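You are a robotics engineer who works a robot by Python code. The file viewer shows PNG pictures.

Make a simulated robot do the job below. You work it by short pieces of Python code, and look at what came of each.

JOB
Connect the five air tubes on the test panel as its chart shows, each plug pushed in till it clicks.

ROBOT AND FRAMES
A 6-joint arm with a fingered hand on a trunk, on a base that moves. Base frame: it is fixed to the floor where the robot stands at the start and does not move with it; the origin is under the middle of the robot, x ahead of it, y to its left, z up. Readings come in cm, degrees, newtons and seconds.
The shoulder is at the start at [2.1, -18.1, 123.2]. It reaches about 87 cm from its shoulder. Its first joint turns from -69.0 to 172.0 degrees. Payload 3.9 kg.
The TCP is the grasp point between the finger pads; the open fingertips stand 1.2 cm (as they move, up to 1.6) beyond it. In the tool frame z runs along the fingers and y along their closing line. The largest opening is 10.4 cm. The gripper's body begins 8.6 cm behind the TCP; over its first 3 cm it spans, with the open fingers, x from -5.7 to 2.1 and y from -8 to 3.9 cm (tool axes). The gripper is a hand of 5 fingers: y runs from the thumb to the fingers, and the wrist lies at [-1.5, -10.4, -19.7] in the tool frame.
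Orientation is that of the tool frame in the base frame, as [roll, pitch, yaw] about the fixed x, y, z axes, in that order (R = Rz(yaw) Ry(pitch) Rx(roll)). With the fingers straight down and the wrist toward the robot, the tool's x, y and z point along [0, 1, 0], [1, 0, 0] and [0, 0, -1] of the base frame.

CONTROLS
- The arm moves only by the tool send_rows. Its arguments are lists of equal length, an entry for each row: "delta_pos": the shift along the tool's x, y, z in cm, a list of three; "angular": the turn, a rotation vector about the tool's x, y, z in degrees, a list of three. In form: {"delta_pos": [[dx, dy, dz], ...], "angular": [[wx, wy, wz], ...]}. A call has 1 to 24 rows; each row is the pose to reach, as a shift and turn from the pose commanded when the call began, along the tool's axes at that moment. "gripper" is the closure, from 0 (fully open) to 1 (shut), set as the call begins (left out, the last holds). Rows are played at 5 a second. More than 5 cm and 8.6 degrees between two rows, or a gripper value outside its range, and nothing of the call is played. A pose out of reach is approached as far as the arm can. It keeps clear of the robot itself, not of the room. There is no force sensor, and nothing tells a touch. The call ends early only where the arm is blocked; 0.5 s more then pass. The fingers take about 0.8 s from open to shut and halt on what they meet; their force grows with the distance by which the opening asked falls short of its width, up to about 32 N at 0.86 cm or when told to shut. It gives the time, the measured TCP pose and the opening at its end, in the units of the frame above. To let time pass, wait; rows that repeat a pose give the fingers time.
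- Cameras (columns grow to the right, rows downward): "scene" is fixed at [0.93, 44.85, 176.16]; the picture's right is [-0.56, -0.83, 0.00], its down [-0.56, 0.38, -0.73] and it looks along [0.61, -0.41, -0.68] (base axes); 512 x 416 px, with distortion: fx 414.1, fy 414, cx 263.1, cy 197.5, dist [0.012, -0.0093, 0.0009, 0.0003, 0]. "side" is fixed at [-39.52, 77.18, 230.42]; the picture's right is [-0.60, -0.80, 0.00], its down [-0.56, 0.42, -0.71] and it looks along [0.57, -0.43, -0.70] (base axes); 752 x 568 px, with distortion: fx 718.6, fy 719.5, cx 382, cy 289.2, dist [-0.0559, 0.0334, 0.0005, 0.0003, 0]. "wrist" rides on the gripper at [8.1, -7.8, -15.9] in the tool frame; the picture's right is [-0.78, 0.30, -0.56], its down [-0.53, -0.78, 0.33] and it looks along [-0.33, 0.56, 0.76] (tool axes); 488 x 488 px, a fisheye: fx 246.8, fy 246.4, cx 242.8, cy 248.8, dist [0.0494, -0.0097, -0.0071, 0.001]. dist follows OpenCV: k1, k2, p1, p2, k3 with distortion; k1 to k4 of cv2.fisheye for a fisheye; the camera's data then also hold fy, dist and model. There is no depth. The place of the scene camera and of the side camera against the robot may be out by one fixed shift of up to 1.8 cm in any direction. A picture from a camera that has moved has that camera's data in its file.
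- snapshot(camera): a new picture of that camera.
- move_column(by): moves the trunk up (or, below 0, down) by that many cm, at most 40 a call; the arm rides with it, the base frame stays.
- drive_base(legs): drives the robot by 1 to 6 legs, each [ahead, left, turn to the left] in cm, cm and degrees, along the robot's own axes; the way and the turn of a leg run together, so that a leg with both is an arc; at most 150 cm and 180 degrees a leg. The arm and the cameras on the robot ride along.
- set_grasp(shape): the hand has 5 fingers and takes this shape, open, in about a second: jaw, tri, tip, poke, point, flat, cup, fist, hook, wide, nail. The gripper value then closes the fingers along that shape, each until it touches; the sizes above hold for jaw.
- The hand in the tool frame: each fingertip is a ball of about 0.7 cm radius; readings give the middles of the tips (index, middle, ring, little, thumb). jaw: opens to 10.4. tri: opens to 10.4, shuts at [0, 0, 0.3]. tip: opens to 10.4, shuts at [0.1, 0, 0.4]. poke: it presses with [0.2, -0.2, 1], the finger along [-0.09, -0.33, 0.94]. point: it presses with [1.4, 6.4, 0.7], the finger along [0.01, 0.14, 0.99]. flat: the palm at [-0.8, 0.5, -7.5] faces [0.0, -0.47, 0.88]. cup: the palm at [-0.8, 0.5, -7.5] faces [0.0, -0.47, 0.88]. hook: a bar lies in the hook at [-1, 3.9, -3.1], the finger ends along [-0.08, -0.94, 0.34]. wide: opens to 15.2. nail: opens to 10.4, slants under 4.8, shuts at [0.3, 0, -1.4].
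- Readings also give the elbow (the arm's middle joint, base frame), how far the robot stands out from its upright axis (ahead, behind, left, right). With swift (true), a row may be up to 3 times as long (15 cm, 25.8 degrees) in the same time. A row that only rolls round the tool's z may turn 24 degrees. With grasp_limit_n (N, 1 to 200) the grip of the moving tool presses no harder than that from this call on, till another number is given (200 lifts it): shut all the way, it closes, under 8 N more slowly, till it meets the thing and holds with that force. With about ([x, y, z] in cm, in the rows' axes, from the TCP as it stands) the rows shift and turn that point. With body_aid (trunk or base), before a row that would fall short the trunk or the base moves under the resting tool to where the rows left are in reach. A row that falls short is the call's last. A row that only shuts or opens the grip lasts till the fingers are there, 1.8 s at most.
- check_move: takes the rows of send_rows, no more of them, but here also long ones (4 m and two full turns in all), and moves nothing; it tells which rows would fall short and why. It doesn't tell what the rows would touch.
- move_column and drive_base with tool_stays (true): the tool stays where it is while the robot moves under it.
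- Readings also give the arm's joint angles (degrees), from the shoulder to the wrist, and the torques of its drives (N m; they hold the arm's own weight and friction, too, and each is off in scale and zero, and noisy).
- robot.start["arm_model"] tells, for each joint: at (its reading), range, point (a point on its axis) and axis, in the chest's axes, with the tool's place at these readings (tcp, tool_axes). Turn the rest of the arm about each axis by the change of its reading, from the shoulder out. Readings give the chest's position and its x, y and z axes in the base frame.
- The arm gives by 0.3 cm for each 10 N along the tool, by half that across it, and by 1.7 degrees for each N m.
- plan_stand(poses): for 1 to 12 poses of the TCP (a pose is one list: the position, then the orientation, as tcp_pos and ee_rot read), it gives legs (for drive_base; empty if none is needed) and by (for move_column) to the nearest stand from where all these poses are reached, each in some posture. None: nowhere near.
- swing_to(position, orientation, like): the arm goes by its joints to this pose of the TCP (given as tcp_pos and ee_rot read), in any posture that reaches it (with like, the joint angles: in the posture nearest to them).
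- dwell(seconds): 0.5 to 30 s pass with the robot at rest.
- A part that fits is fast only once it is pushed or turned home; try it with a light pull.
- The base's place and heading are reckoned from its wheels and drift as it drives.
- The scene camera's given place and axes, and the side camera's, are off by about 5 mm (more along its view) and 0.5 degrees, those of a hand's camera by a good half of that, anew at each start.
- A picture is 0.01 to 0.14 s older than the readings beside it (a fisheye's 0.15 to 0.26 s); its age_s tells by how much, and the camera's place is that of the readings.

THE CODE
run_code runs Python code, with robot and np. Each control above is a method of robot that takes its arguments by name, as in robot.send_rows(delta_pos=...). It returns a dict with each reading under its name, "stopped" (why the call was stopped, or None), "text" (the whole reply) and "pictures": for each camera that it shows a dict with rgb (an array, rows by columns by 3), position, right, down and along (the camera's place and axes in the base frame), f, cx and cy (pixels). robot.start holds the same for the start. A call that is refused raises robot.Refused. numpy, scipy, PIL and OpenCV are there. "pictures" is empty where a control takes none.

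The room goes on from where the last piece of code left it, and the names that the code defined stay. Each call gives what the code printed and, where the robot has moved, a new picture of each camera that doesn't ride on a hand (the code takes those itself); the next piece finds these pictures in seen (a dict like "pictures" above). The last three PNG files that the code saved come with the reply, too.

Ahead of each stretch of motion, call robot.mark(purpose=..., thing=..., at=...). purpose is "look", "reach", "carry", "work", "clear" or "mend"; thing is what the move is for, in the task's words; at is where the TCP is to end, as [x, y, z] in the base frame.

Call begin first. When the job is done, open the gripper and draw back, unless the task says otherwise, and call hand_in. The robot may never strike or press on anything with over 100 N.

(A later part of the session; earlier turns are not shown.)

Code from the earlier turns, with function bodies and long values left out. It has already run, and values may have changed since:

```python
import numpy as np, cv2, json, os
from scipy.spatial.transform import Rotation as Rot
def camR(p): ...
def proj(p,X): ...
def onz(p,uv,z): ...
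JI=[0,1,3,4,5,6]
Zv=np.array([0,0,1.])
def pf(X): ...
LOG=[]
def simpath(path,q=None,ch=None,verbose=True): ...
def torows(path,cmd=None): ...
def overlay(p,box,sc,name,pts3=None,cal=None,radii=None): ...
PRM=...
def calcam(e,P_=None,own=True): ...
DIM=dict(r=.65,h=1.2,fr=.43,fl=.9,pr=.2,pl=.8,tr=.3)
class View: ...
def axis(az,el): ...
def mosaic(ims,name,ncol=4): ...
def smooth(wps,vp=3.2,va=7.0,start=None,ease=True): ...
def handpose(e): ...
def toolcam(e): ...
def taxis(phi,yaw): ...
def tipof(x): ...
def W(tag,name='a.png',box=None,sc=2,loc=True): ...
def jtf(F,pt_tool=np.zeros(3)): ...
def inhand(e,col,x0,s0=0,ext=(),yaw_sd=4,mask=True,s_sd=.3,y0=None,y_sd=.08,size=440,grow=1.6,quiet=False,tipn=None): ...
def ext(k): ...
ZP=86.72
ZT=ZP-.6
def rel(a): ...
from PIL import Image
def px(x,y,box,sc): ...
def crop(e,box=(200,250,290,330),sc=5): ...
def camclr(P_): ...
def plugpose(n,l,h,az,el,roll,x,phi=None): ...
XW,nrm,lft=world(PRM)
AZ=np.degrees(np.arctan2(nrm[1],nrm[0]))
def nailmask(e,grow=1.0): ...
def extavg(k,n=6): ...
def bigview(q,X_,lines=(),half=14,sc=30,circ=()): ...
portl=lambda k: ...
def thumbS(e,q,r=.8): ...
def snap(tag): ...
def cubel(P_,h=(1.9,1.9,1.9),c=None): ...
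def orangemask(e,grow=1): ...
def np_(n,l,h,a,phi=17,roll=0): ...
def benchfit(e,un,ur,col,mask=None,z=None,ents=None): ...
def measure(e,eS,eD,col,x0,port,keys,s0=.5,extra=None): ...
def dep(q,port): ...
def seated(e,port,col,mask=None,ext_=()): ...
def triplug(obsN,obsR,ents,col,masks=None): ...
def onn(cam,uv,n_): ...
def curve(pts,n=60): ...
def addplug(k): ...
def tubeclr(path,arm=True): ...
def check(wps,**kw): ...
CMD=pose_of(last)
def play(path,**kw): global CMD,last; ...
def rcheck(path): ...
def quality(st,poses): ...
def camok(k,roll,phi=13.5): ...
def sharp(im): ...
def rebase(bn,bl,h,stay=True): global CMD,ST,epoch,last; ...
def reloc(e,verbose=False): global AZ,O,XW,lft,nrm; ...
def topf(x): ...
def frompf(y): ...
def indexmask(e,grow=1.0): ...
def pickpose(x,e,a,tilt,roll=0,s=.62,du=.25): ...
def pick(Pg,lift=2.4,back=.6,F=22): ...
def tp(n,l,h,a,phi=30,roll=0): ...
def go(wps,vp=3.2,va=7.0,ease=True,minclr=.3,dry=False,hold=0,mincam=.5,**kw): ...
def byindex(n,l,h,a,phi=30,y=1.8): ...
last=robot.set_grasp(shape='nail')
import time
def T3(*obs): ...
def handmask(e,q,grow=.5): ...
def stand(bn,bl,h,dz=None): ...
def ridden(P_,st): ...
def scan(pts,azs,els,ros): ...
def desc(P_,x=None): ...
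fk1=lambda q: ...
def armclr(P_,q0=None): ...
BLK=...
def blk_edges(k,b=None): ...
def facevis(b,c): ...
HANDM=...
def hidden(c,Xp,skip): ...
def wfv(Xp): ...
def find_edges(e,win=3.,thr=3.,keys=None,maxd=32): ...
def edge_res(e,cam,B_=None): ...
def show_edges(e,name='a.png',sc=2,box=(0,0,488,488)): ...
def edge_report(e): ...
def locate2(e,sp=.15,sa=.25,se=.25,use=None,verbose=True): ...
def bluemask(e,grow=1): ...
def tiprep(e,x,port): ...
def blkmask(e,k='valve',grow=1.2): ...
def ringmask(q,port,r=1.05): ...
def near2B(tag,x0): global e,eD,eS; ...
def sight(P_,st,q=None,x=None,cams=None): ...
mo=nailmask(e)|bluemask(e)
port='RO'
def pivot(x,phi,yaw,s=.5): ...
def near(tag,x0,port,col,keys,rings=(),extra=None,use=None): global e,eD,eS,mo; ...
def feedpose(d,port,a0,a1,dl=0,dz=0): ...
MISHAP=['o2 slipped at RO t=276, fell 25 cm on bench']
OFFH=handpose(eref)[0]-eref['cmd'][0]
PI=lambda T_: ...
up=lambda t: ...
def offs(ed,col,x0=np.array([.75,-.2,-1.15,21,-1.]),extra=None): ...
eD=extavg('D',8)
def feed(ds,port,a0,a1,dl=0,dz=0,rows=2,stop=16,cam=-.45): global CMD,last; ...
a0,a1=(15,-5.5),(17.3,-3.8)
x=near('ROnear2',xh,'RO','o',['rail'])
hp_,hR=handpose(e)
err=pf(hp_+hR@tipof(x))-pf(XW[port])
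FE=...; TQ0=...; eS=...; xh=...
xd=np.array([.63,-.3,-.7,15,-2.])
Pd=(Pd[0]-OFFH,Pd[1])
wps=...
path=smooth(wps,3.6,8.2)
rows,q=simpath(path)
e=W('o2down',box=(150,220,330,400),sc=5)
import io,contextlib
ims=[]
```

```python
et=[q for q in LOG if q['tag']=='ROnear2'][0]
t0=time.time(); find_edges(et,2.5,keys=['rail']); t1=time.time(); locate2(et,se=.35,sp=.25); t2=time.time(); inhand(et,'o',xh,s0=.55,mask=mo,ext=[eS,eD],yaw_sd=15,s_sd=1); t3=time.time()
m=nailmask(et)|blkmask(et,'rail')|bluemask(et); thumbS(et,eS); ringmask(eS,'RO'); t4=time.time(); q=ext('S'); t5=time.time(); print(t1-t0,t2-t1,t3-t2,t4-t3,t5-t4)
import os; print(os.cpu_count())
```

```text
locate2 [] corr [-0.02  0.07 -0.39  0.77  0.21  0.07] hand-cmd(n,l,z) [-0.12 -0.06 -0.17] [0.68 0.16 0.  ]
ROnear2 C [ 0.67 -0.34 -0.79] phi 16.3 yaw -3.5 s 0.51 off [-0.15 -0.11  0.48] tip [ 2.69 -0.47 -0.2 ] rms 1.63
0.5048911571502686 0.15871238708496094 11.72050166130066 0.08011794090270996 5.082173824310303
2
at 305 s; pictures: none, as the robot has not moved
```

```python
class FView:
    def __init__(s,cam,img,C,a,col,mask=None,pad=4,ss=3):
        v=View(cam,img,C,a,col,mask=mask,pad=pad,ss=ss); s.v=v; s.cam=cam; H,k=v.cls(C,a,DIM); h,w_=v.shape
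        body=(k==0)|(k==3); nn=np.where((k==0)[:,None],H[0][1],H[3][1])*body[:,None]
        F=np.c_[body,nn,k==1,k==2,(k==0)&H[0][2]].astype(np.float32).reshape(h*ss,w_*ss,-1); F=cv2.GaussianBlur(F,(0,0),.667*ss,borderType=cv2.BORDER_REPLICATE)
        sh=cv2.GaussianBlur(F[...,0]+F[...,4]+F[...,5],(0,0),2.5*ss); s.F=[np.ascontiguousarray(F[...,:4]),np.ascontiguousarray(np.dstack([F[...,4:],sh]))]
        V,U=np.nonzero(v.m); s.P=np.c_[U+v.box[0],V+v.box[1]].astype(float); s.bg=v.bg[v.m]; s.Y=v.Y; s.ss=ss; s.u0=proj(cam,[C+1.2*a,C-1.2*a]); s.d0=np.linalg.norm(C-cam['position'])
        s.reg=np.diag([.01,1,1,1,.01,.01,1,.01,.1,.1,1])
    def res(s,C,a):
        u=proj(s.cam,[C+1.2*a,C-1.2*a]); t=u[0]-u[1]; t0=s.u0[0]-s.u0[1]; L,L0=np.hypot(*t),np.hypot(*t0); t=t/L; t0=t0/L0; n=np.array([-t[1],t[0]]); n0=np.array([-t0[1],t0[0]])
        d=s.P-u.mean(0); Q=s.u0.mean(0)+np.outer(d@t*L0/L,t0)+np.outer(d@n*np.linalg.norm(C-s.cam['position'])/s.d0,n0)
        Q=((Q-s.v.box[:2]+.5)*s.ss-.5).astype(np.float32); G=np.hstack([cv2.remap(F,Q[:,:1].copy(),Q[:,1:].copy(),cv2.INTER_LINEAR,borderMode=cv2.BORDER_REPLICATE)[:,0] for F in s.F]).astype(float)
        cov=1-(G[:,0]+G[:,4]+G[:,5]); M=np.c_[G[:,:7],s.bg*cov[:,None],G[:,7]*cov]
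        return ((M@np.linalg.solve(M.T@M+s.reg,M.T@s.Y)-s.Y)/6).ravel()
def gn2(fun,x,steps,it=6):
    x=np.array(x,float); steps=np.array(steps,float); cost=lambda r:np.log1p((r/2.5)**2).sum(); r=fun(x); E=np.eye(len(x))
    for k in range(it):
        sg=1 if k%2 else -1; J=np.array([(fun(x+sg*E[i]*steps[i])-r)*sg for i in range(len(x))]).T; w_=np.sqrt(1/(1+(r/2.5)**2)); Jw=J*w_[:,None]
        dx=-np.linalg.solve(Jw.T@Jw+1e-3*E,Jw.T@(r*w_)); dx/=max(1,np.abs(dx).max()/12); c0=cost(r); best=None
        for f in (2.2,1):
            rn=fun(x+f*dx*steps); c=cost(rn)
            if c<c0: best=(x+f*dx*steps,rn); c0=c
        if best is None: break
        x,r=best
        if np.abs(dx).max()<.12: break
    return x,r.std()
def finhand(e,col,x0,ext,mask,s0=.52,yaw_sd=15,y_sd=.12,reps=2):
    tm=(e['tips'][0]+e['tips'][4])/2; x=np.array(x0,float); hp_,hR=handpose(e); tc=toolcam(e); cs=[calcam(q) for q in ext]
    for rep in range(reps):
        a=taxis(*x[3:5]); v=FView(tc,e['rgb'],x[:3],a,col,mask,pad=5 if rep==0 else 3,ss=2); ev=[FView(c_,q['rgb'],hp_+hR@x[:3],hR@a,col,q.get('mask'),ss=4) for c_,q in zip(cs,ext)]
        def fun(x):
            a=taxis(*x[3:5]); s_=(x[:3]-tm)@a; g=x[:3]-s_*a; pr=[(g[1]-tm[1])/y_sd,(s_-s0)/1,x[4]/yaw_sd]
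            return np.concatenate([v.res(x[:3],a)]+[u.res(hp_+hR@x[:3],hR@a) for u in ev]+[np.tile(pr,16)])
        x,rms=gn2(fun,x,[.03,.03,.03,1.2,1.2],it=6 if rep==0 else 4)
    a=taxis(*x[3:5]); s_=(x[:3]-tm)@a; off=(x[:3]-s_*a-tm)@np.cross(a,[0,1,0]); e['x']=x; e['off']=off; e['views']=[(v.v,x[:3],a)]+[(u.v,hp_+hR@x[:3],hR@a) for u in ev]
    print(e['tag'],'C',x[:3],'phi %.1f yaw %.1f s %.2f off %.2f rms %.2f'%(*x[3:5],s_,off,rms),'tip',tipof(x)); return x
def showfit(e,name='a.png'): mosaic([v.show(C,a,DIM,440) for v,C,a in e['views']],name)
EDG={}
for k in BLK:
    R_=[]
    for j,(A_,B_,f) in enumerate(blk_edges(k)):
        A_,B_=np.array(A_,float),np.array(B_,float); Ln=np.linalg.norm(B_-A_)
        for t in np.arange(.5,Ln-.45,.7)/Ln: R_.append((j,t,*(A_+t*(B_-A_)),*((B_-A_)/Ln)))
    EDG[k]=np.array(R_)
def flocate(e,keys,wins=(3,1.8),use=None,sp=.2,sa=.25,se=.35,prior=None,bev=.035):
    key=f"p{e['i']}"; d=np.zeros(6) if prior is None else np.array(prior,float); d0=d.copy(); d0[3:]=0; base=calcam(e,own=False); L=cv2.GaussianBlur(e['rgb'].astype(np.float32),(0,0),.6); R0=camR(base)
    def cam_(d): R=Rot.from_rotvec(d[3:],degrees=True).as_matrix()@R0; return dict(base,position=base['position']+d[:3],right=R[:,0],down=R[:,1],along=R[:,2])
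    c=pf(cam_(d)['position']); rows=[]; ids=[]
    for ki,k in enumerate(keys):
        fv=facevis(BLK[k],c); fs=[f for _,_,f in blk_edges(k)]; vis=np.array([(fv[f[0]] or fv[f[1]]) and (use is None or f in use) for f in fs]); E=EDG[k][vis[EDG[k][:,0].astype(int)]]
        E=E[np.linalg.norm(E[:,2:5]-c,axis=1)<32]
        if len(E): E=E[~hidden(c,E[:,2:5],k)]; rows.append(E); ids+=list(ki*10+E[:,0].astype(int))
    E=np.vstack(rows); ids=np.array(ids); X=wfv(E[:,2:5]); X2=wfv(E[:,2:5]+.05*E[:,5:8]); dist=np.linalg.norm(E[:,2:5]-c,axis=1); ks=list(e.get('rings',{}))
    for win in wins:
        cam=cam_(d); u=proj(cam,X); t_=proj(cam,X2)-u; sp_=np.linalg.norm(t_,axis=1); t_/=sp_[:,None]; nn=np.c_[-t_[:,1],t_[:,0]]
        ok=(np.linalg.norm(u-[243,249],axis=1)<255)&(u>6).all(1)&(u<481).all(1)&(sp_>.1); ok&=~HANDM[np.clip(u[:,1],0,487).astype(int),np.clip(u[:,0],0,487).astype(int)]
        s=np.arange(-win-1,win+1.01,.125); pr=0
        for o in (-1,0,1): G=(u[:,None]+s[None,:,None]*nn[:,None]+o*t_[:,None]).astype(np.float32); pr=pr+cv2.remap(L,G[...,0].copy(),G[...,1].copy(),cv2.INTER_LINEAR)/3
        g=np.linalg.norm(cv2.GaussianBlur(np.gradient(pr,.125,axis=1),(15,1),2.4),axis=2)/3**.5; g[:,:8]=0; g[:,-8:]=0; m=g.argmax(1); ok&=(g.max(1)>3)&(m>9)&(m<len(s)-10)
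        M=(u+s[m][:,None]*nn)[ok]; N_=nn[ok]; Xo=X[ok]; cnt=np.bincount(ids[ok],minlength=60)[ids[ok]]; w=1/np.sqrt(np.maximum(1,cnt/3)); sg=np.hypot(se*.7,bev*247/dist[ok])
        def rs(d):
            cam=cam_(d); r=((proj(cam,Xo)-M)*N_).sum(1)/sg
            return np.r_[r,(proj(cam,[XW[k] for k in ks])-np.array([e['rings'][k][0] for k in ks])).ravel()/.12] if ks else r
        r=rs(d); J=np.array([(rs(d+.01*np.eye(6)[i])-r)/.01 for i in range(6)]).T; Pm=np.diag(1/np.r_[[sp]*3,[sa]*3]**2); w=np.r_[w,np.ones(2*len(ks))]; dd=np.zeros(6)
        for it in range(6): ww=w**2/(1+((r+J@dd)/2)**2); dd=-np.linalg.solve((J.T*ww)@J+Pm,(J.T*ww)@r+Pm@(d-d0))
        d=d+dd
    PRM[key]=d; e['cov']=np.linalg.inv((J.T*ww)@J+Pm); hp_,hR=handpose(e); v=hp_-e['cmd'][0]
    print('flocate n',ok.sum(),'corr',d,'hand-cmd',np.array([v@nrm,v@lft,v[2]]),'sd',np.sqrt(np.diag(e['cov']))[:3])
for tg,keys in (('ROpre',['rail','valve']),('ROnear',['rail']),('ROpre2',['rail','valve']),('ROnear2',['rail']),('2Bpre',['valve']),('2Bnear',['valve'])):
    q=[q for q in LOG if q['tag']==tg][0]; old=PRM[f"p{q['i']}"].copy(); rg=q.get('rings'); q['rings']={}; t0=time.time(); flocate(q,keys,prior=[-.05,.2,-.1,0,0,0]); print('   ',tg,'old',old,'t %.2f'%(time.time()-t0)); q['rings']=rg
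for x0_ in (np.array([.7,-.3,-.95,13.8,-6.7]),np.array([.8,-.2,-1.1,18,0.])):
    t0=time.time(); x_=finhand(et,'o',x0_,[eS,eD],mo); print('t %.2f'%(time.time()-t0)); tiprep(et,x_,'RO')
x_,_=inhand(et,'o',x_,s0=.55,mask=mo,ext=[eS,eD],yaw_sd=15,s_sd=1,y_sd=.12); tiprep(et,x_,'RO'); showfit(et)
```

```text
flocate n 125 corr [-0.04  0.16 -0.24  0.21  0.18  0.35] hand-cmd [-0.07 -0.18 -0.22] sd [0.03 0.02 0.03]
    ROpre old [-0.08  0.24 -0.14 -0.01  0.14  0.31] t 0.03
flocate n 38 corr [-0.09  0.21 -0.06 -0.12  0.06 -0.05] hand-cmd [-0.11 -0.05 -0.25] sd [0.04 0.03 0.05]
    ROnear old [-0.07  0.22 -0.04 -0.18  0.15  0.  ] t 0.02
flocate n 74 corr [ 0.    0.06 -0.15  0.01  0.33  0.21] hand-cmd [-0.07 -0.07  0.01] sd [0.03 0.06 0.18]
    ROpre2 old [-0.01  0.04 -0.15  0.11  0.11  0.32] t 0.02
flocate n 38 corr [-0.08  0.23 -0.16 -0.08  0.08 -0.1 ] hand-cmd [-0.1  -0.05 -0.17] sd [0.04 0.02 0.04]
    ROnear2 old [-0.02  0.07 -0.39  0.77  0.21  0.07] t 0.02
flocate n 46 corr [ 0.02  0.49 -0.15  0.07  0.16  0.16] hand-cmd [ 0.02  0.18 -0.19] sd [0.05 0.07 0.05]
    2Bpre old [ 0.01  0.49 -0.16  0.07  0.09  0.11] t 0.02
flocate n 34 corr [-0.1   0.36 -0.18  0.08  0.09  0.08] hand-cmd [ 0.03  0.12 -0.2 ] sd [0.06 0.06 0.05]
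    2Bnear old [-0.09  0.4  -0.18  0.01  0.15  0.11] t 0.02
ROnear2 C [ 0.68 -0.35 -0.81] phi 16.2 yaw -3.7 s 0.51 off 0.49 rms 1.62 tip [ 2.69 -0.48 -0.22]
t 0.26
tip-port [-0.37  0.22 -0.29] dir left 0.6 up -2.0 deg
ROnear2 C [ 0.68 -0.35 -0.81] phi 16.2 yaw -3.4 s 0.51 off 0.49 rms 1.63 tip [ 2.69 -0.48 -0.22]
t 0.27
tip-port [-0.37  0.22 -0.3 ] dir left 0.5 up -2.3 deg
ROnear2 C [ 0.69 -0.36 -0.8 ] phi 16.4 yaw -3.4 s 0.52 off [-0.15 -0.13  0.47] tip [ 2.7  -0.49 -0.21] rms 1.62
tip-port [-0.35  0.23 -0.29] dir left 0.7 up -2.3 deg
at 305 s; pictures: a.png
```

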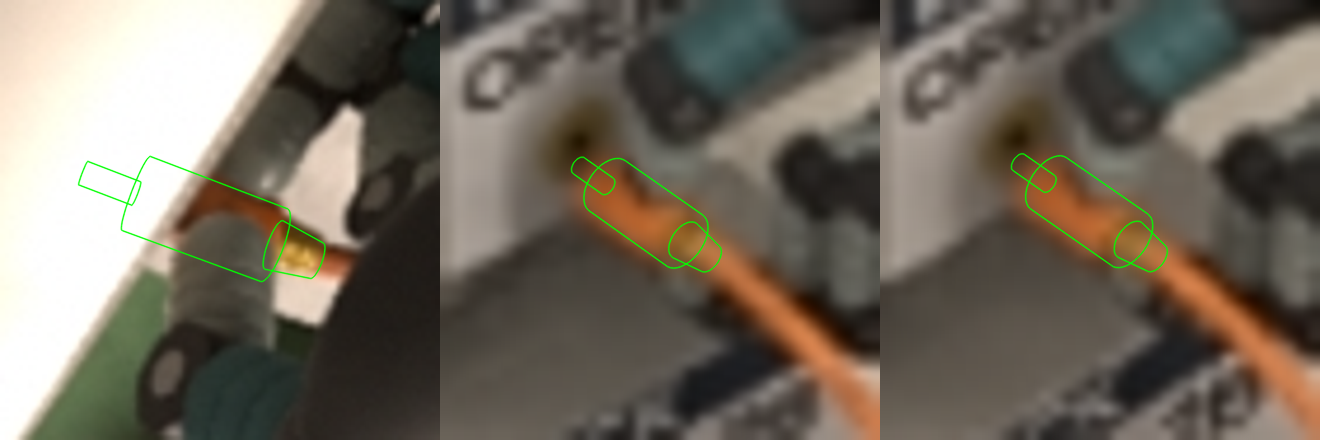

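```python
ce=calcam(e); nose=np.ravel(onz(ce,px(377,465,(150,220),5),ZP)); print(pf(nose))
a_=axis(rel(42),0); Pp=np_(*pf(nose-1.5*a_)[:2],3.4,42,18,0); Pp=(Pp[0]-OFFH,Pp[1])
wps=[(CMD[0]+1.3*Zv,CMD[1]),Pp]; path=check(wps,vp=1.3)
robot.mark(purpose='mend',thing='fallen orange plug',at=[float(v) for v in Pp[0]])
play(path[:2]); play(path[2:]+[path[-1]]*2,gripper=.78,grasp_limit_n=200)
e=W('pre_o2f',box=(150,220,330,400),sc=5); eS=extavg('S',2); overlay(eS,(200,190,350,310),7,'b.png')
```

```text
[-4.03 -3.27 86.72]
q_end [ 24.   3.  92. -24. -84.  68.] err 0.00 armclr 7.0 handclr 1.1 smin 10.3 maxstep 3 margin 26
rows 5 cam ('valve', np.float64(3.39))
cam ('valve', np.float64(3.39)) tubes {'b1up': (3.0, 4, 8), 'b1lo': (-0.2, 0, 19), 'o1up': (8.0, 2, 8)}
t 306.3 stop None tcp [62.98  9.68 86.77] err(n,l,z) [ 0.1  -0.25 -0.18] rot err [-0.18 -0.11  0.01] gap 0.0 tips [0.51, 0.15, -1.47] [0.32, -0.92, -1.6]
   q [27.2, 2.7, 0.0, 85.8, -28.0, -84.7, 72.2] tq [14.12, 2.0, 0.74, 6.86, -1.18, 0.52, 0.1]
t 307.4 stop None tcp [61.54 10.32 88.12] err(n,l,z) [ 0.01 -0.3   0.07] rot err [ 0.14  0.   -0.02] gap 2.26 tips [0.35, 1.8, -1.45] [0.3, -1.9, -1.58]
   q [23.9, 3.0, 0.0, 93.3, -24.0, -84.1, 67.8] tq [12.74, 2.0, 0.82, 7.27, -1.05, 0.38, 0.19]
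locate ['P', '1A', '1B'] res px 0.01 corr [-0.04  0.24 -0.09 -0.06  0.04  0.14] hand-cmd(n,l,z) [-0.01 -0.07 -0.01] [0.08 0.04 0.12]
at 307 s; pictures: scene, side, a.png, b.png
```

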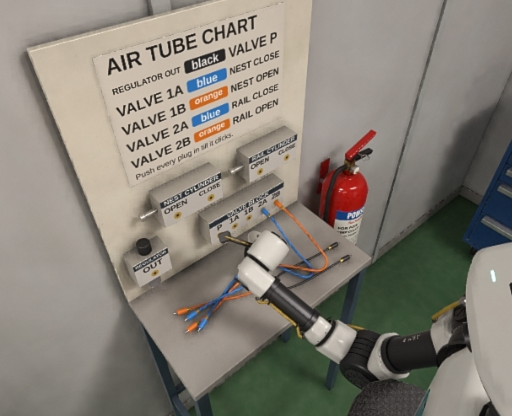

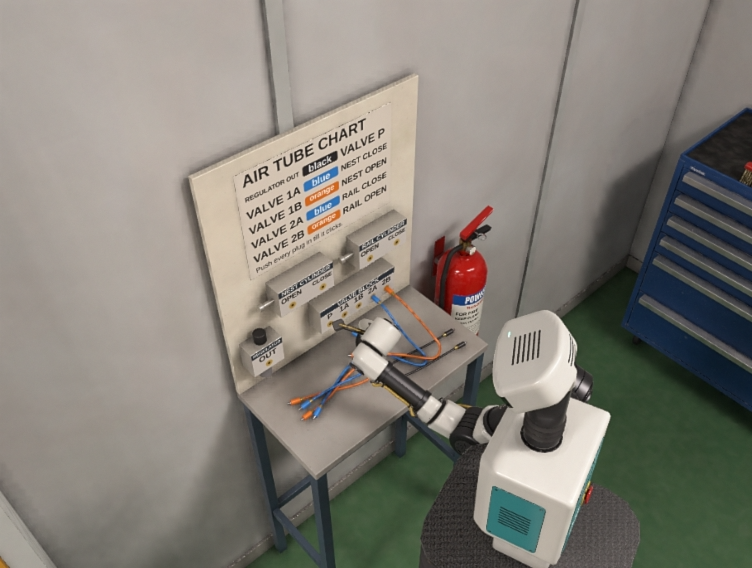

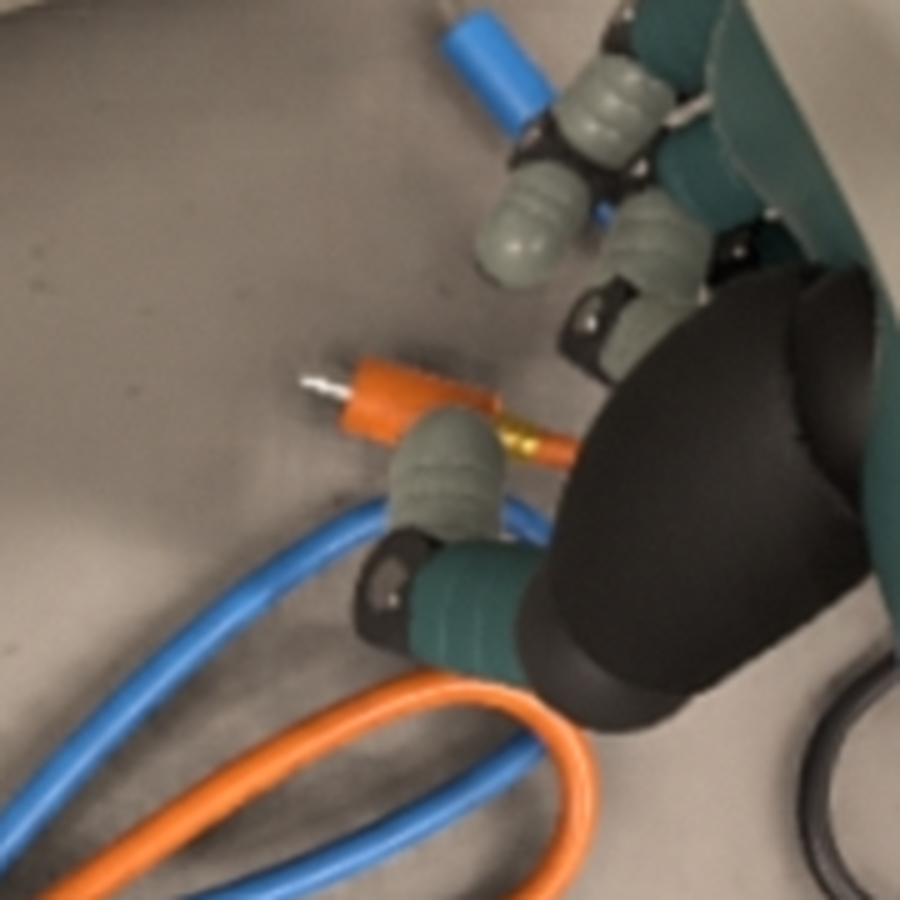

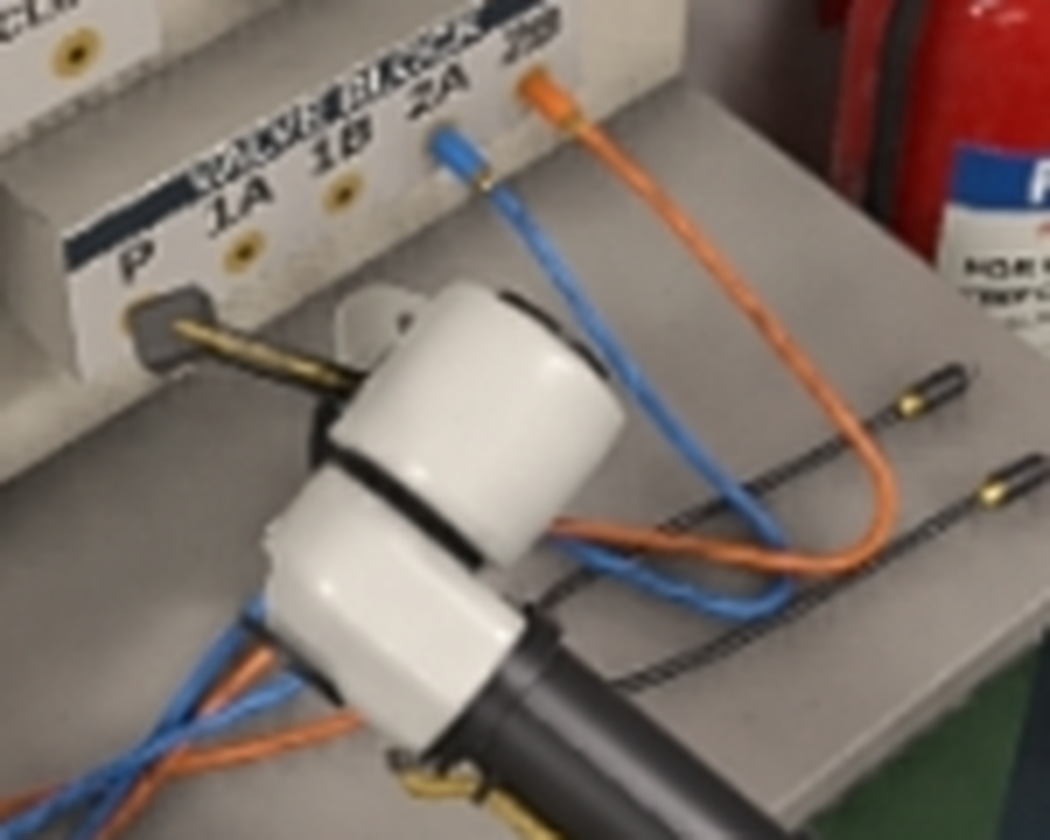

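```python
xo,ims=benchfit(e,px(352,395,(150,220),5),px(495,432,(150,220),5),'o',mask=bluemask(e)|nailmask(e))
azo=(xo[3]-AZ+180)%360-180; a_=axis(rel(azo),0); xo[4]=0
Pg=pickpose(xo,e,azo,18,roll=-1.5,s=.62,du=-.05)
wps=[(Pg[0]+1.8*a_+1.2*Zv,Pg[1]),(Pg[0]+1.8*a_+.28*Zv,Pg[1]),(Pg[0]+.25*Zv,Pg[1]),Pg]
robot.mark(purpose='reach',thing='second plug of the orange tube',at=[float(v) for v in Pg[0]])
tq0=np.array(last['joint torques']); print(tubeclr(smooth(wps))); go(wps,vp=1.0,minclr=-.4,hold=2)
e=W('o2g',box=(150,220,330,400),sc=5)
xo,ims=benchfit(e,px(380,318,(150,220),5),px(530,365,(150,220),5),'o',mask=nailmask(e,1.2)|bluemask(e))
def seatrep(e,xo):
    hp_,hR=handpose(e); a_=axis(xo[3],0); m=hp_+hR@(e['tips'][0]+e['tips'][4])/2; dv=xo[:3]-m; J=jtf(Zv); dt=(np.array(last['joint torques'])-tq0)[JI]
    print('tips h',np.round([(hp_+hR@t)[2]-ZT for t in e['tips'][[0,4]]],2),'F %.1f'%(-dt[[0,2]]@J[[0,2]]/(J[[0,2]]@J[[0,2]])),'plug ahead %.2f left %.2f up %.2f'%(dv@a_,dv@np.cross(Zv,a_),dv[2]),'yaw diff %.1f'%np.degrees(np.arcsin(a_@hR[:,1])))
seatrep(e,xo)
```

```text
plug n,l,h [-5.03 -3.96  0.69] dir 47.7 el -3.1
{'b1up': (3.2, 3, 4), 'b1lo': (-0.5, 3, 19), 'o1up': (8.5, 3, 8)}
q_end [ 20.   4.  93. -22. -77.  65.] err 0.00 armclr 6.7 handclr -0.1 smin 10.1 maxstep 2 margin 25
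rows 10 cam ('valve', np.float64(6.81))
t 309.9 stop None tcp [61.17 10.44 85.85] err(n,l,z) [ 0.09 -0.09  0.57] rot err [ 0.53 -0.2  -0.19] gap 2.34 tips [0.35, 1.8, -1.45] [0.3, -1.91, -1.64]
   q [20.4, 3.9, 0.0, 93.4, -21.6, -77.9, 64.9] tq [7.41, 2.52, 0.74, 3.62, -0.76, -1.0, -0.26]
locate ['P', '1A', '1B'] res px 0.01 corr [-0.02  0.12 -0.13 -0.07  0.05  0.04] hand-cmd(n,l,z) [0.07 0.02 0.45] [ 0.46 -0.15 -0.14]
plug n,l,h [-4.99 -3.96  0.61] dir 48.1 el -2.6
tips h [1.14 1.21] F 9.6 plug ahead 0.55 left -0.04 up -0.56 yaw diff -0.7
at 310 s; pictures: scene, side, a.png
```

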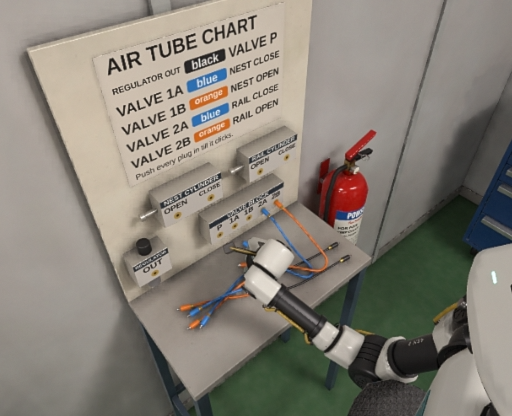

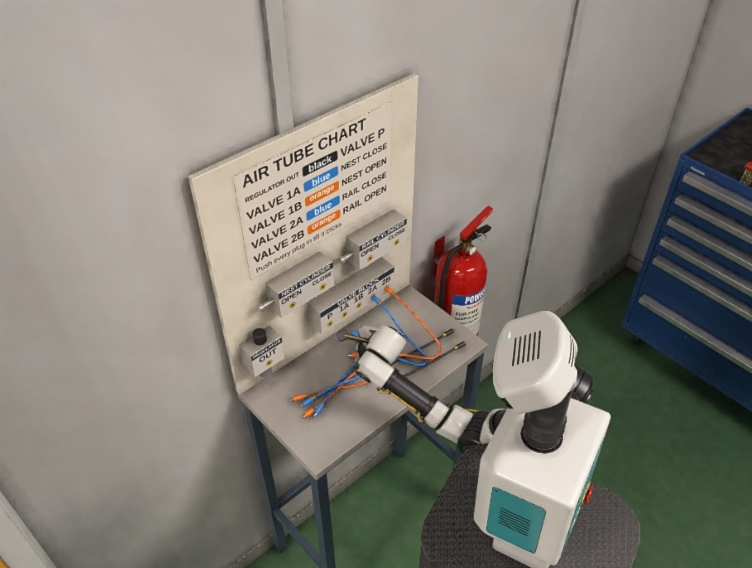

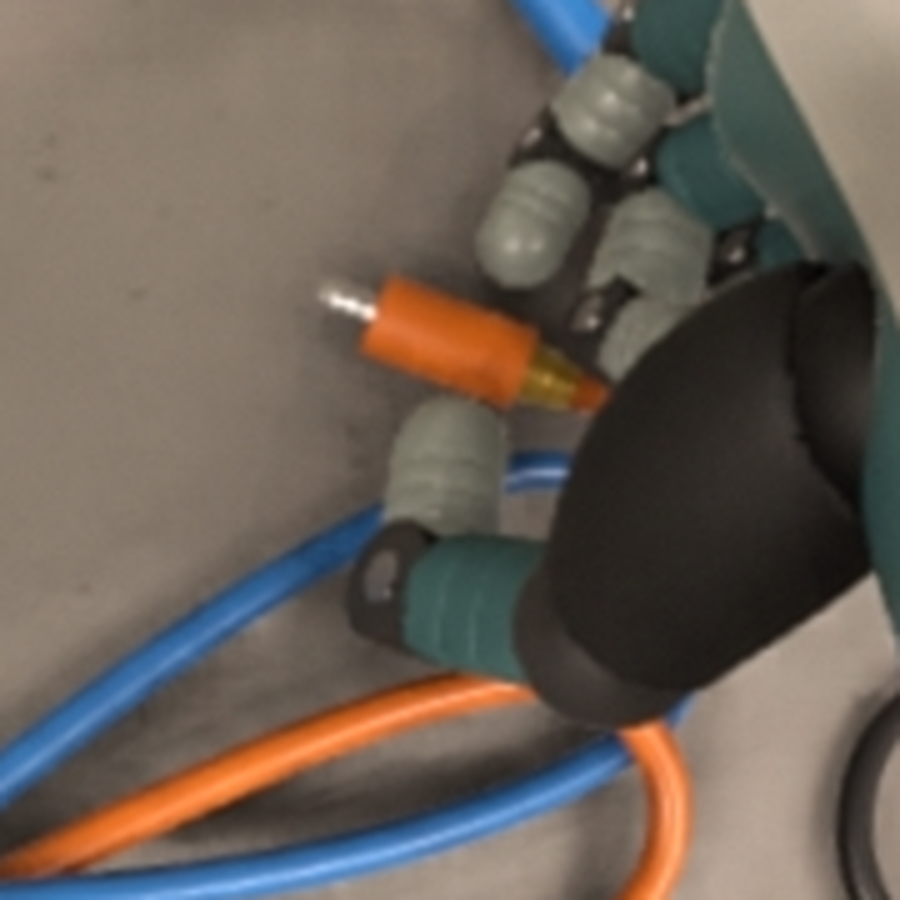

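```python
def npo(*a,**k): P_=np_(*a,**k); return P_[0]-OFFH,P_[1]
Pp=(Pg[0]+2.7*Zv,Pg[1])
wps=[(CMD[0]+2.2*Zv,CMD[1]),npo(-4.4,1.6,2.6,28,18,3),npo(-4.8,1.8,.92,28,18,3),npo(-10.8,1.6,.92,28,18,3),npo(-9.8,.8,3.2,32,18,3),Pp]
path=check(wps,vp=1.9,va=6)
robot.mark(purpose='mend',thing='blue tube in the way of the thumb',at=[float(v) for v in wps[3][0]])
go(wps[:3],vp=2.0,minclr=-.1); go(wps[3:4],vp=1.8,minclr=-.1)
robot.mark(purpose='reach',thing='second plug of the orange tube',at=[float(v) for v in Pg[0]])
go(wps[4:],vp=2.2,hold=2,minclr=-.1)
e=W('pre_o2h',box=(120,190,360,430),sc=4)
```

```text
q_end [ 22.   4.  95. -21. -81.  63.] err 0.00 armclr 7.1 handclr 0.4 smin 10.1 maxstep 6 margin 13
rows 16 cam ('nest', np.float64(4.83))
cam ('nest', np.float64(4.83)) tubes {'b1up': (2.7, 15, 8), 'b1lo': (-0.6, 0, 19), 'o1up': (7.8, 15, 8)}
q_end [ 30.  -7.  78. -38. -84.  85.] err 0.00 armclr 7.1 handclr 0.3 smin 10.1 maxstep 6 margin 16
rows 8 cam ('nest', np.float64(4.81))
t 311.9 stop None tcp [61.23 16.42 85.54] err(n,l,z) [-0.   -0.31 -0.02] rot err [ 0.13 -0.3   0.01] gap 2.34 tips [0.35, 1.8, -1.45] [0.19, -1.81, -1.53]
   q [29.5, -7.2, 0.0, 79.1, -38.3, -84.6, 85.1] tq [14.69, -1.56, 0.81, 6.64, -1.33, 0.36, 0.09]
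q_end [ 20. -12.  92. -42. -87.  81.] err 0.00 armclr 7.2 handclr 0.6 smin 10.5 maxstep 4 margin 11
rows 6 cam ('nest', np.float64(5.72))
t 313.4 stop None tcp [56.36 15.71 85.46] err(n,l,z) [ 1.08 -0.31 -0.09] rot err [ 0.13 -0.3   0.01] gap 2.34 tips [0.35, 1.8, -1.45] [0.19, -1.81, -1.53]
   q [21.8, -10.6, 0.0, 90.6, -41.5, -87.0, 81.9] tq [13.02, -1.6, 1.09, 6.47, -1.2, 0.21, 0.05]
clock: 313.4
tcp_pos: [56.36, 15.71, 85.46]
ee_rot: [-176.9, -18.3, 33.0]
finger_gap: 2.34
shape: nail
fingertips: [[0.35, 1.8, -1.45], [-0.8, -0.35, -4.63], [-2.46, -0.71, -5.47], [-3.6, -0.74, -6.25], [0.19, -1.81, -1.53]]
joint angles: [21.8, -10.6, 0.0, 90.6, -41.5, -87.0, 81.9]
joint torques: [13.02, -1.6, 1.09, 6.47, -1.2, 0.21, 0.05]
elbow: [16.73, 12.34, 93.4]
out of reach, approached as far as the arm can: row 5 (row 5: the arm would meet the robot's body; short by 0.7 cm and 0.0 degrees)
joints allow a turn about the tool's z of: [50.0, 0.0]
trunk travel left (down, up): [-33.8, 11.9]
robot x, y, heading: [-2.55, 16.65, 24.4]
stands out: [54.5, 32.1, 28.6, 31.4]
chest position: [-4.07, 15.7, 123.51]
chest axes: [[0.9109, 0.4106, -0.0394], [-0.4109, 0.9117, 0.0016], [0.0366, 0.0147, 0.9992]]
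Traceback (most recent call last):
  File "code236", line 6, in <module>
    go(wps[:3],vp=2.0,minclr=-.1); go(wps[3:4],vp=1.8,minclr=-.1)
                                   ~~^^^^^^^^^^^^^^^^^^^^^^^^^^^^
  File "code148", line 6, in go
    return play(path,**kw)
  File "code134", line 9, in play
    if last['stopped'] or 'out of reach' in last['text']: print(last['text']); CMD=pose_of(last); raise RuntimeError('short')
                                                                                                  ^^^^^^^^^^^^^^^^^^^^^^^^^^^
RuntimeError: short
at 313 s; pictures: scene, side
```

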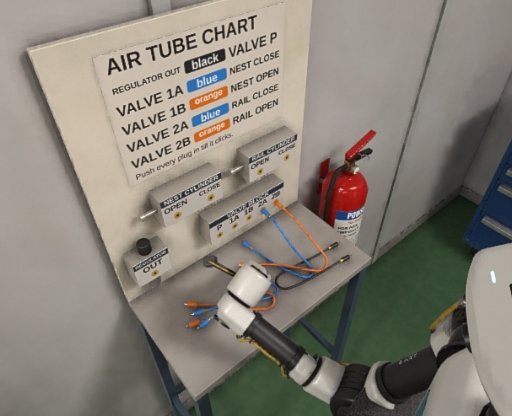

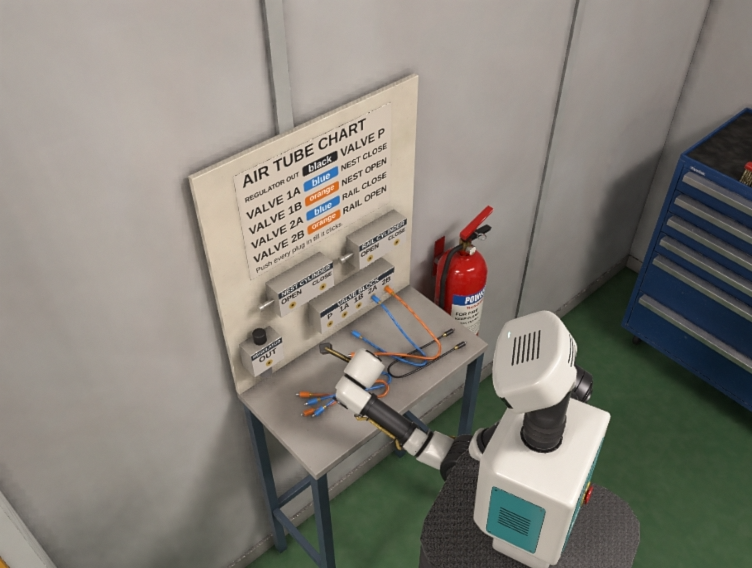

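```python
robot.mark(purpose='reach',thing='second plug of the orange tube',at=[float(v) for v in Pg[0]])
wps=[npo(-8.6,.8,3.2,32,18,3),Pp]; rcheck(smooth(wps)); go(wps,vp=2.2,hold=2,minclr=-.1)
e=W('pre_o2h',box=(120,190,360,430),sc=4)
```

```text
check: every row is in reach | fingertips at the last pose, as now bent (base frame): [[62.4, 9.4, 89.4], [59.3, 9.1, 92.2], [58.0, 7.8, 92.4], [57.1, 6.9, 92.7], [59.3, 11.5, 89.4]]
q_end [ 22.   4.  96. -22. -81.  63.] err 0.00 armclr 8.1 handclr 0.8 smin 10.1 maxstep 5 margin 13
rows 9 cam ('valve', np.float64(8.24))
t 315.2 stop None tcp [61.14 10.56 87.89] err(n,l,z) [ 0.07  0.03 -0.09] rot err [ 0.02  0.29 -0.26] gap 2.34 tips [0.28, 1.96, -1.42] [0.19, -1.81, -1.53]
   q [22.2, 3.4, 0.0, 95.8, -21.9, -82.2, 62.9] tq [13.23, 2.14, 0.8, 6.48, -1.18, 0.44, 0.2]
locate ['P', '1A', '1B'] res px 0.02 corr [-0.13  0.16  0.07  0.    0.01  0.07] hand-cmd(n,l,z) [-0.04  0.21 -0.02] [ 0.02  0.3  -0.18]
at 315 s; pictures: scene, side, a.png
```

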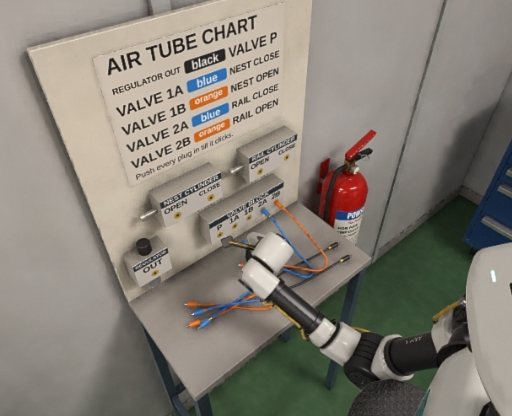

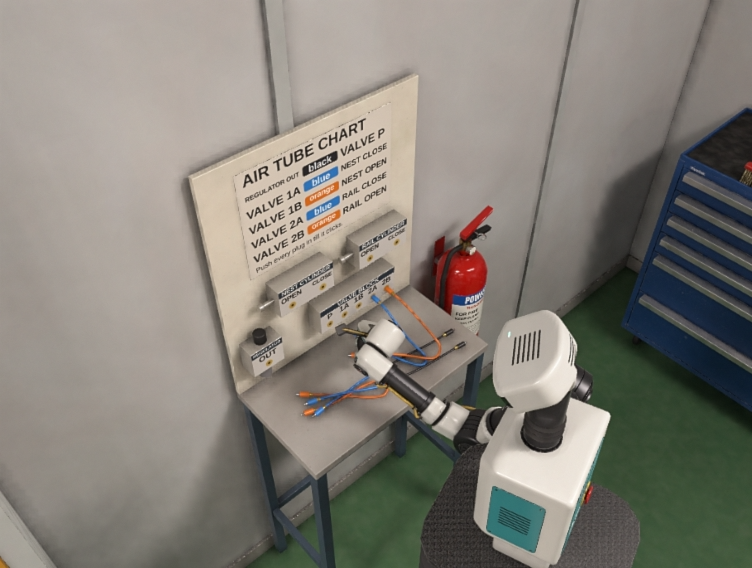

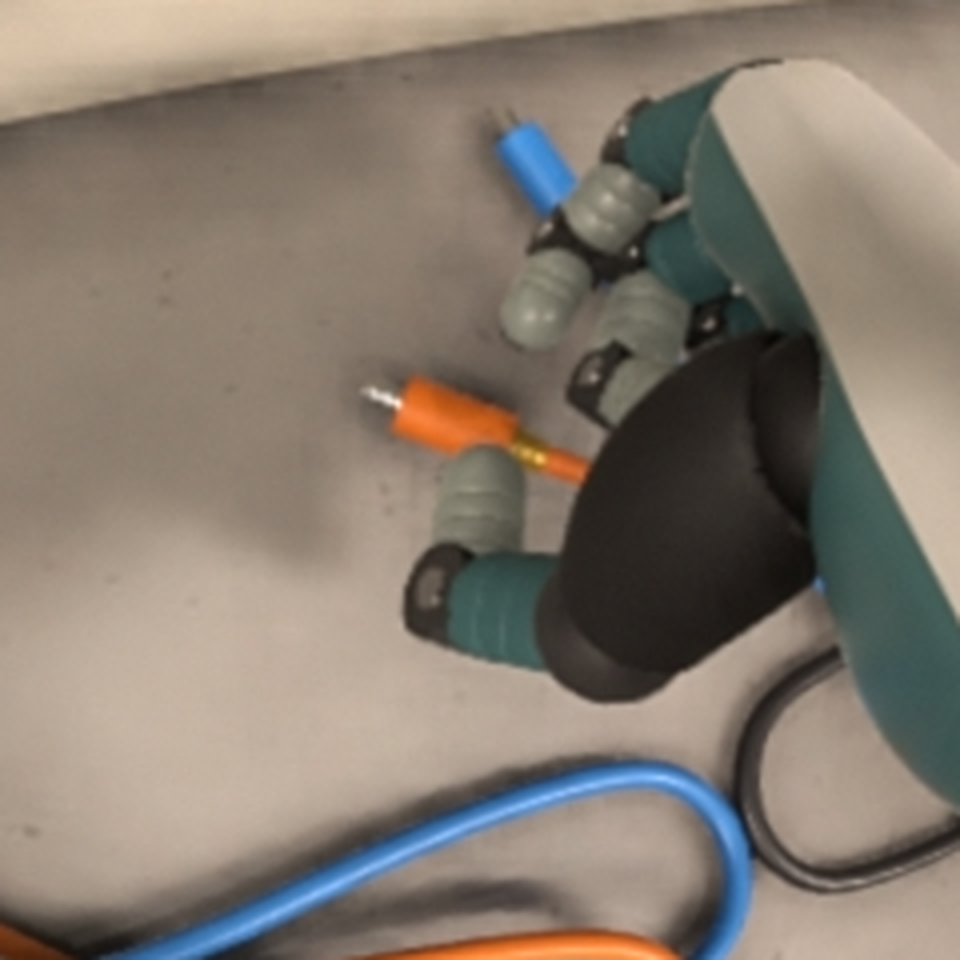

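```python
xo,ims=benchfit(e,px(403,405,(120,190),4),px(513,440,(120,190),4),'o',mask=bluemask(e)|nailmask(e))
azo=(xo[3]-AZ+180)%360-180; a_=axis(rel(azo),0); xo[4]=0
Pg=pickpose(xo,e,azo,18,roll=-1.5,s=.6,du=-.12)
tq0=np.array(last['joint torques']); go([(Pg[0]+.5*Zv,Pg[1]),Pg],vp=1.0,minclr=-.4,hold=2)
e=W('o2i',box=(150,220,330,400),sc=5)
xo,ims=benchfit(e,px(380,318,(150,220),5),px(530,365,(150,220),5),'o',mask=nailmask(e,1.2)|bluemask(e)); seatrep(e,xo)
```

```text
plug n,l,h [-4.95 -3.97  0.61] dir 48.5 el -1.6
q_end [ 20.   4.  93. -21. -76.  64.] err 0.00 armclr 6.7 handclr -0.2 smin 10.0 maxstep 2 margin 27
rows 7 cam ('valve', np.float64(8.07))
t 316.8 stop None tcp [61.29 10.28 85.29] err(n,l,z) [0.07 0.01 0.15] rot err [-0.07  0.34  0.16] gap 2.35 tips [0.28, 1.96, -1.42] [0.19, -1.93, -1.66]
   q [20.1, 4.3, 0.0, 93.2, -20.8, -77.1, 63.6] tq [10.95, 2.04, 0.81, 6.12, -0.85, 0.25, 0.05]
locate ['P', '1A', '1B'] res px 0.01 corr [-0.12  0.19  0.06 -0.01 -0.   -0.09] hand-cmd(n,l,z) [-0.04  0.21  0.21] [-0.07  0.33  0.07]
plug n,l,h [-5.   -3.95  0.62] dir 47.6 el -1.5
tips h [0.72 0.81] F 3.0 plug ahead 0.67 left 0.12 up -0.14 yaw diff 1.2
at 317 s; pictures: scene, side, a.png
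```

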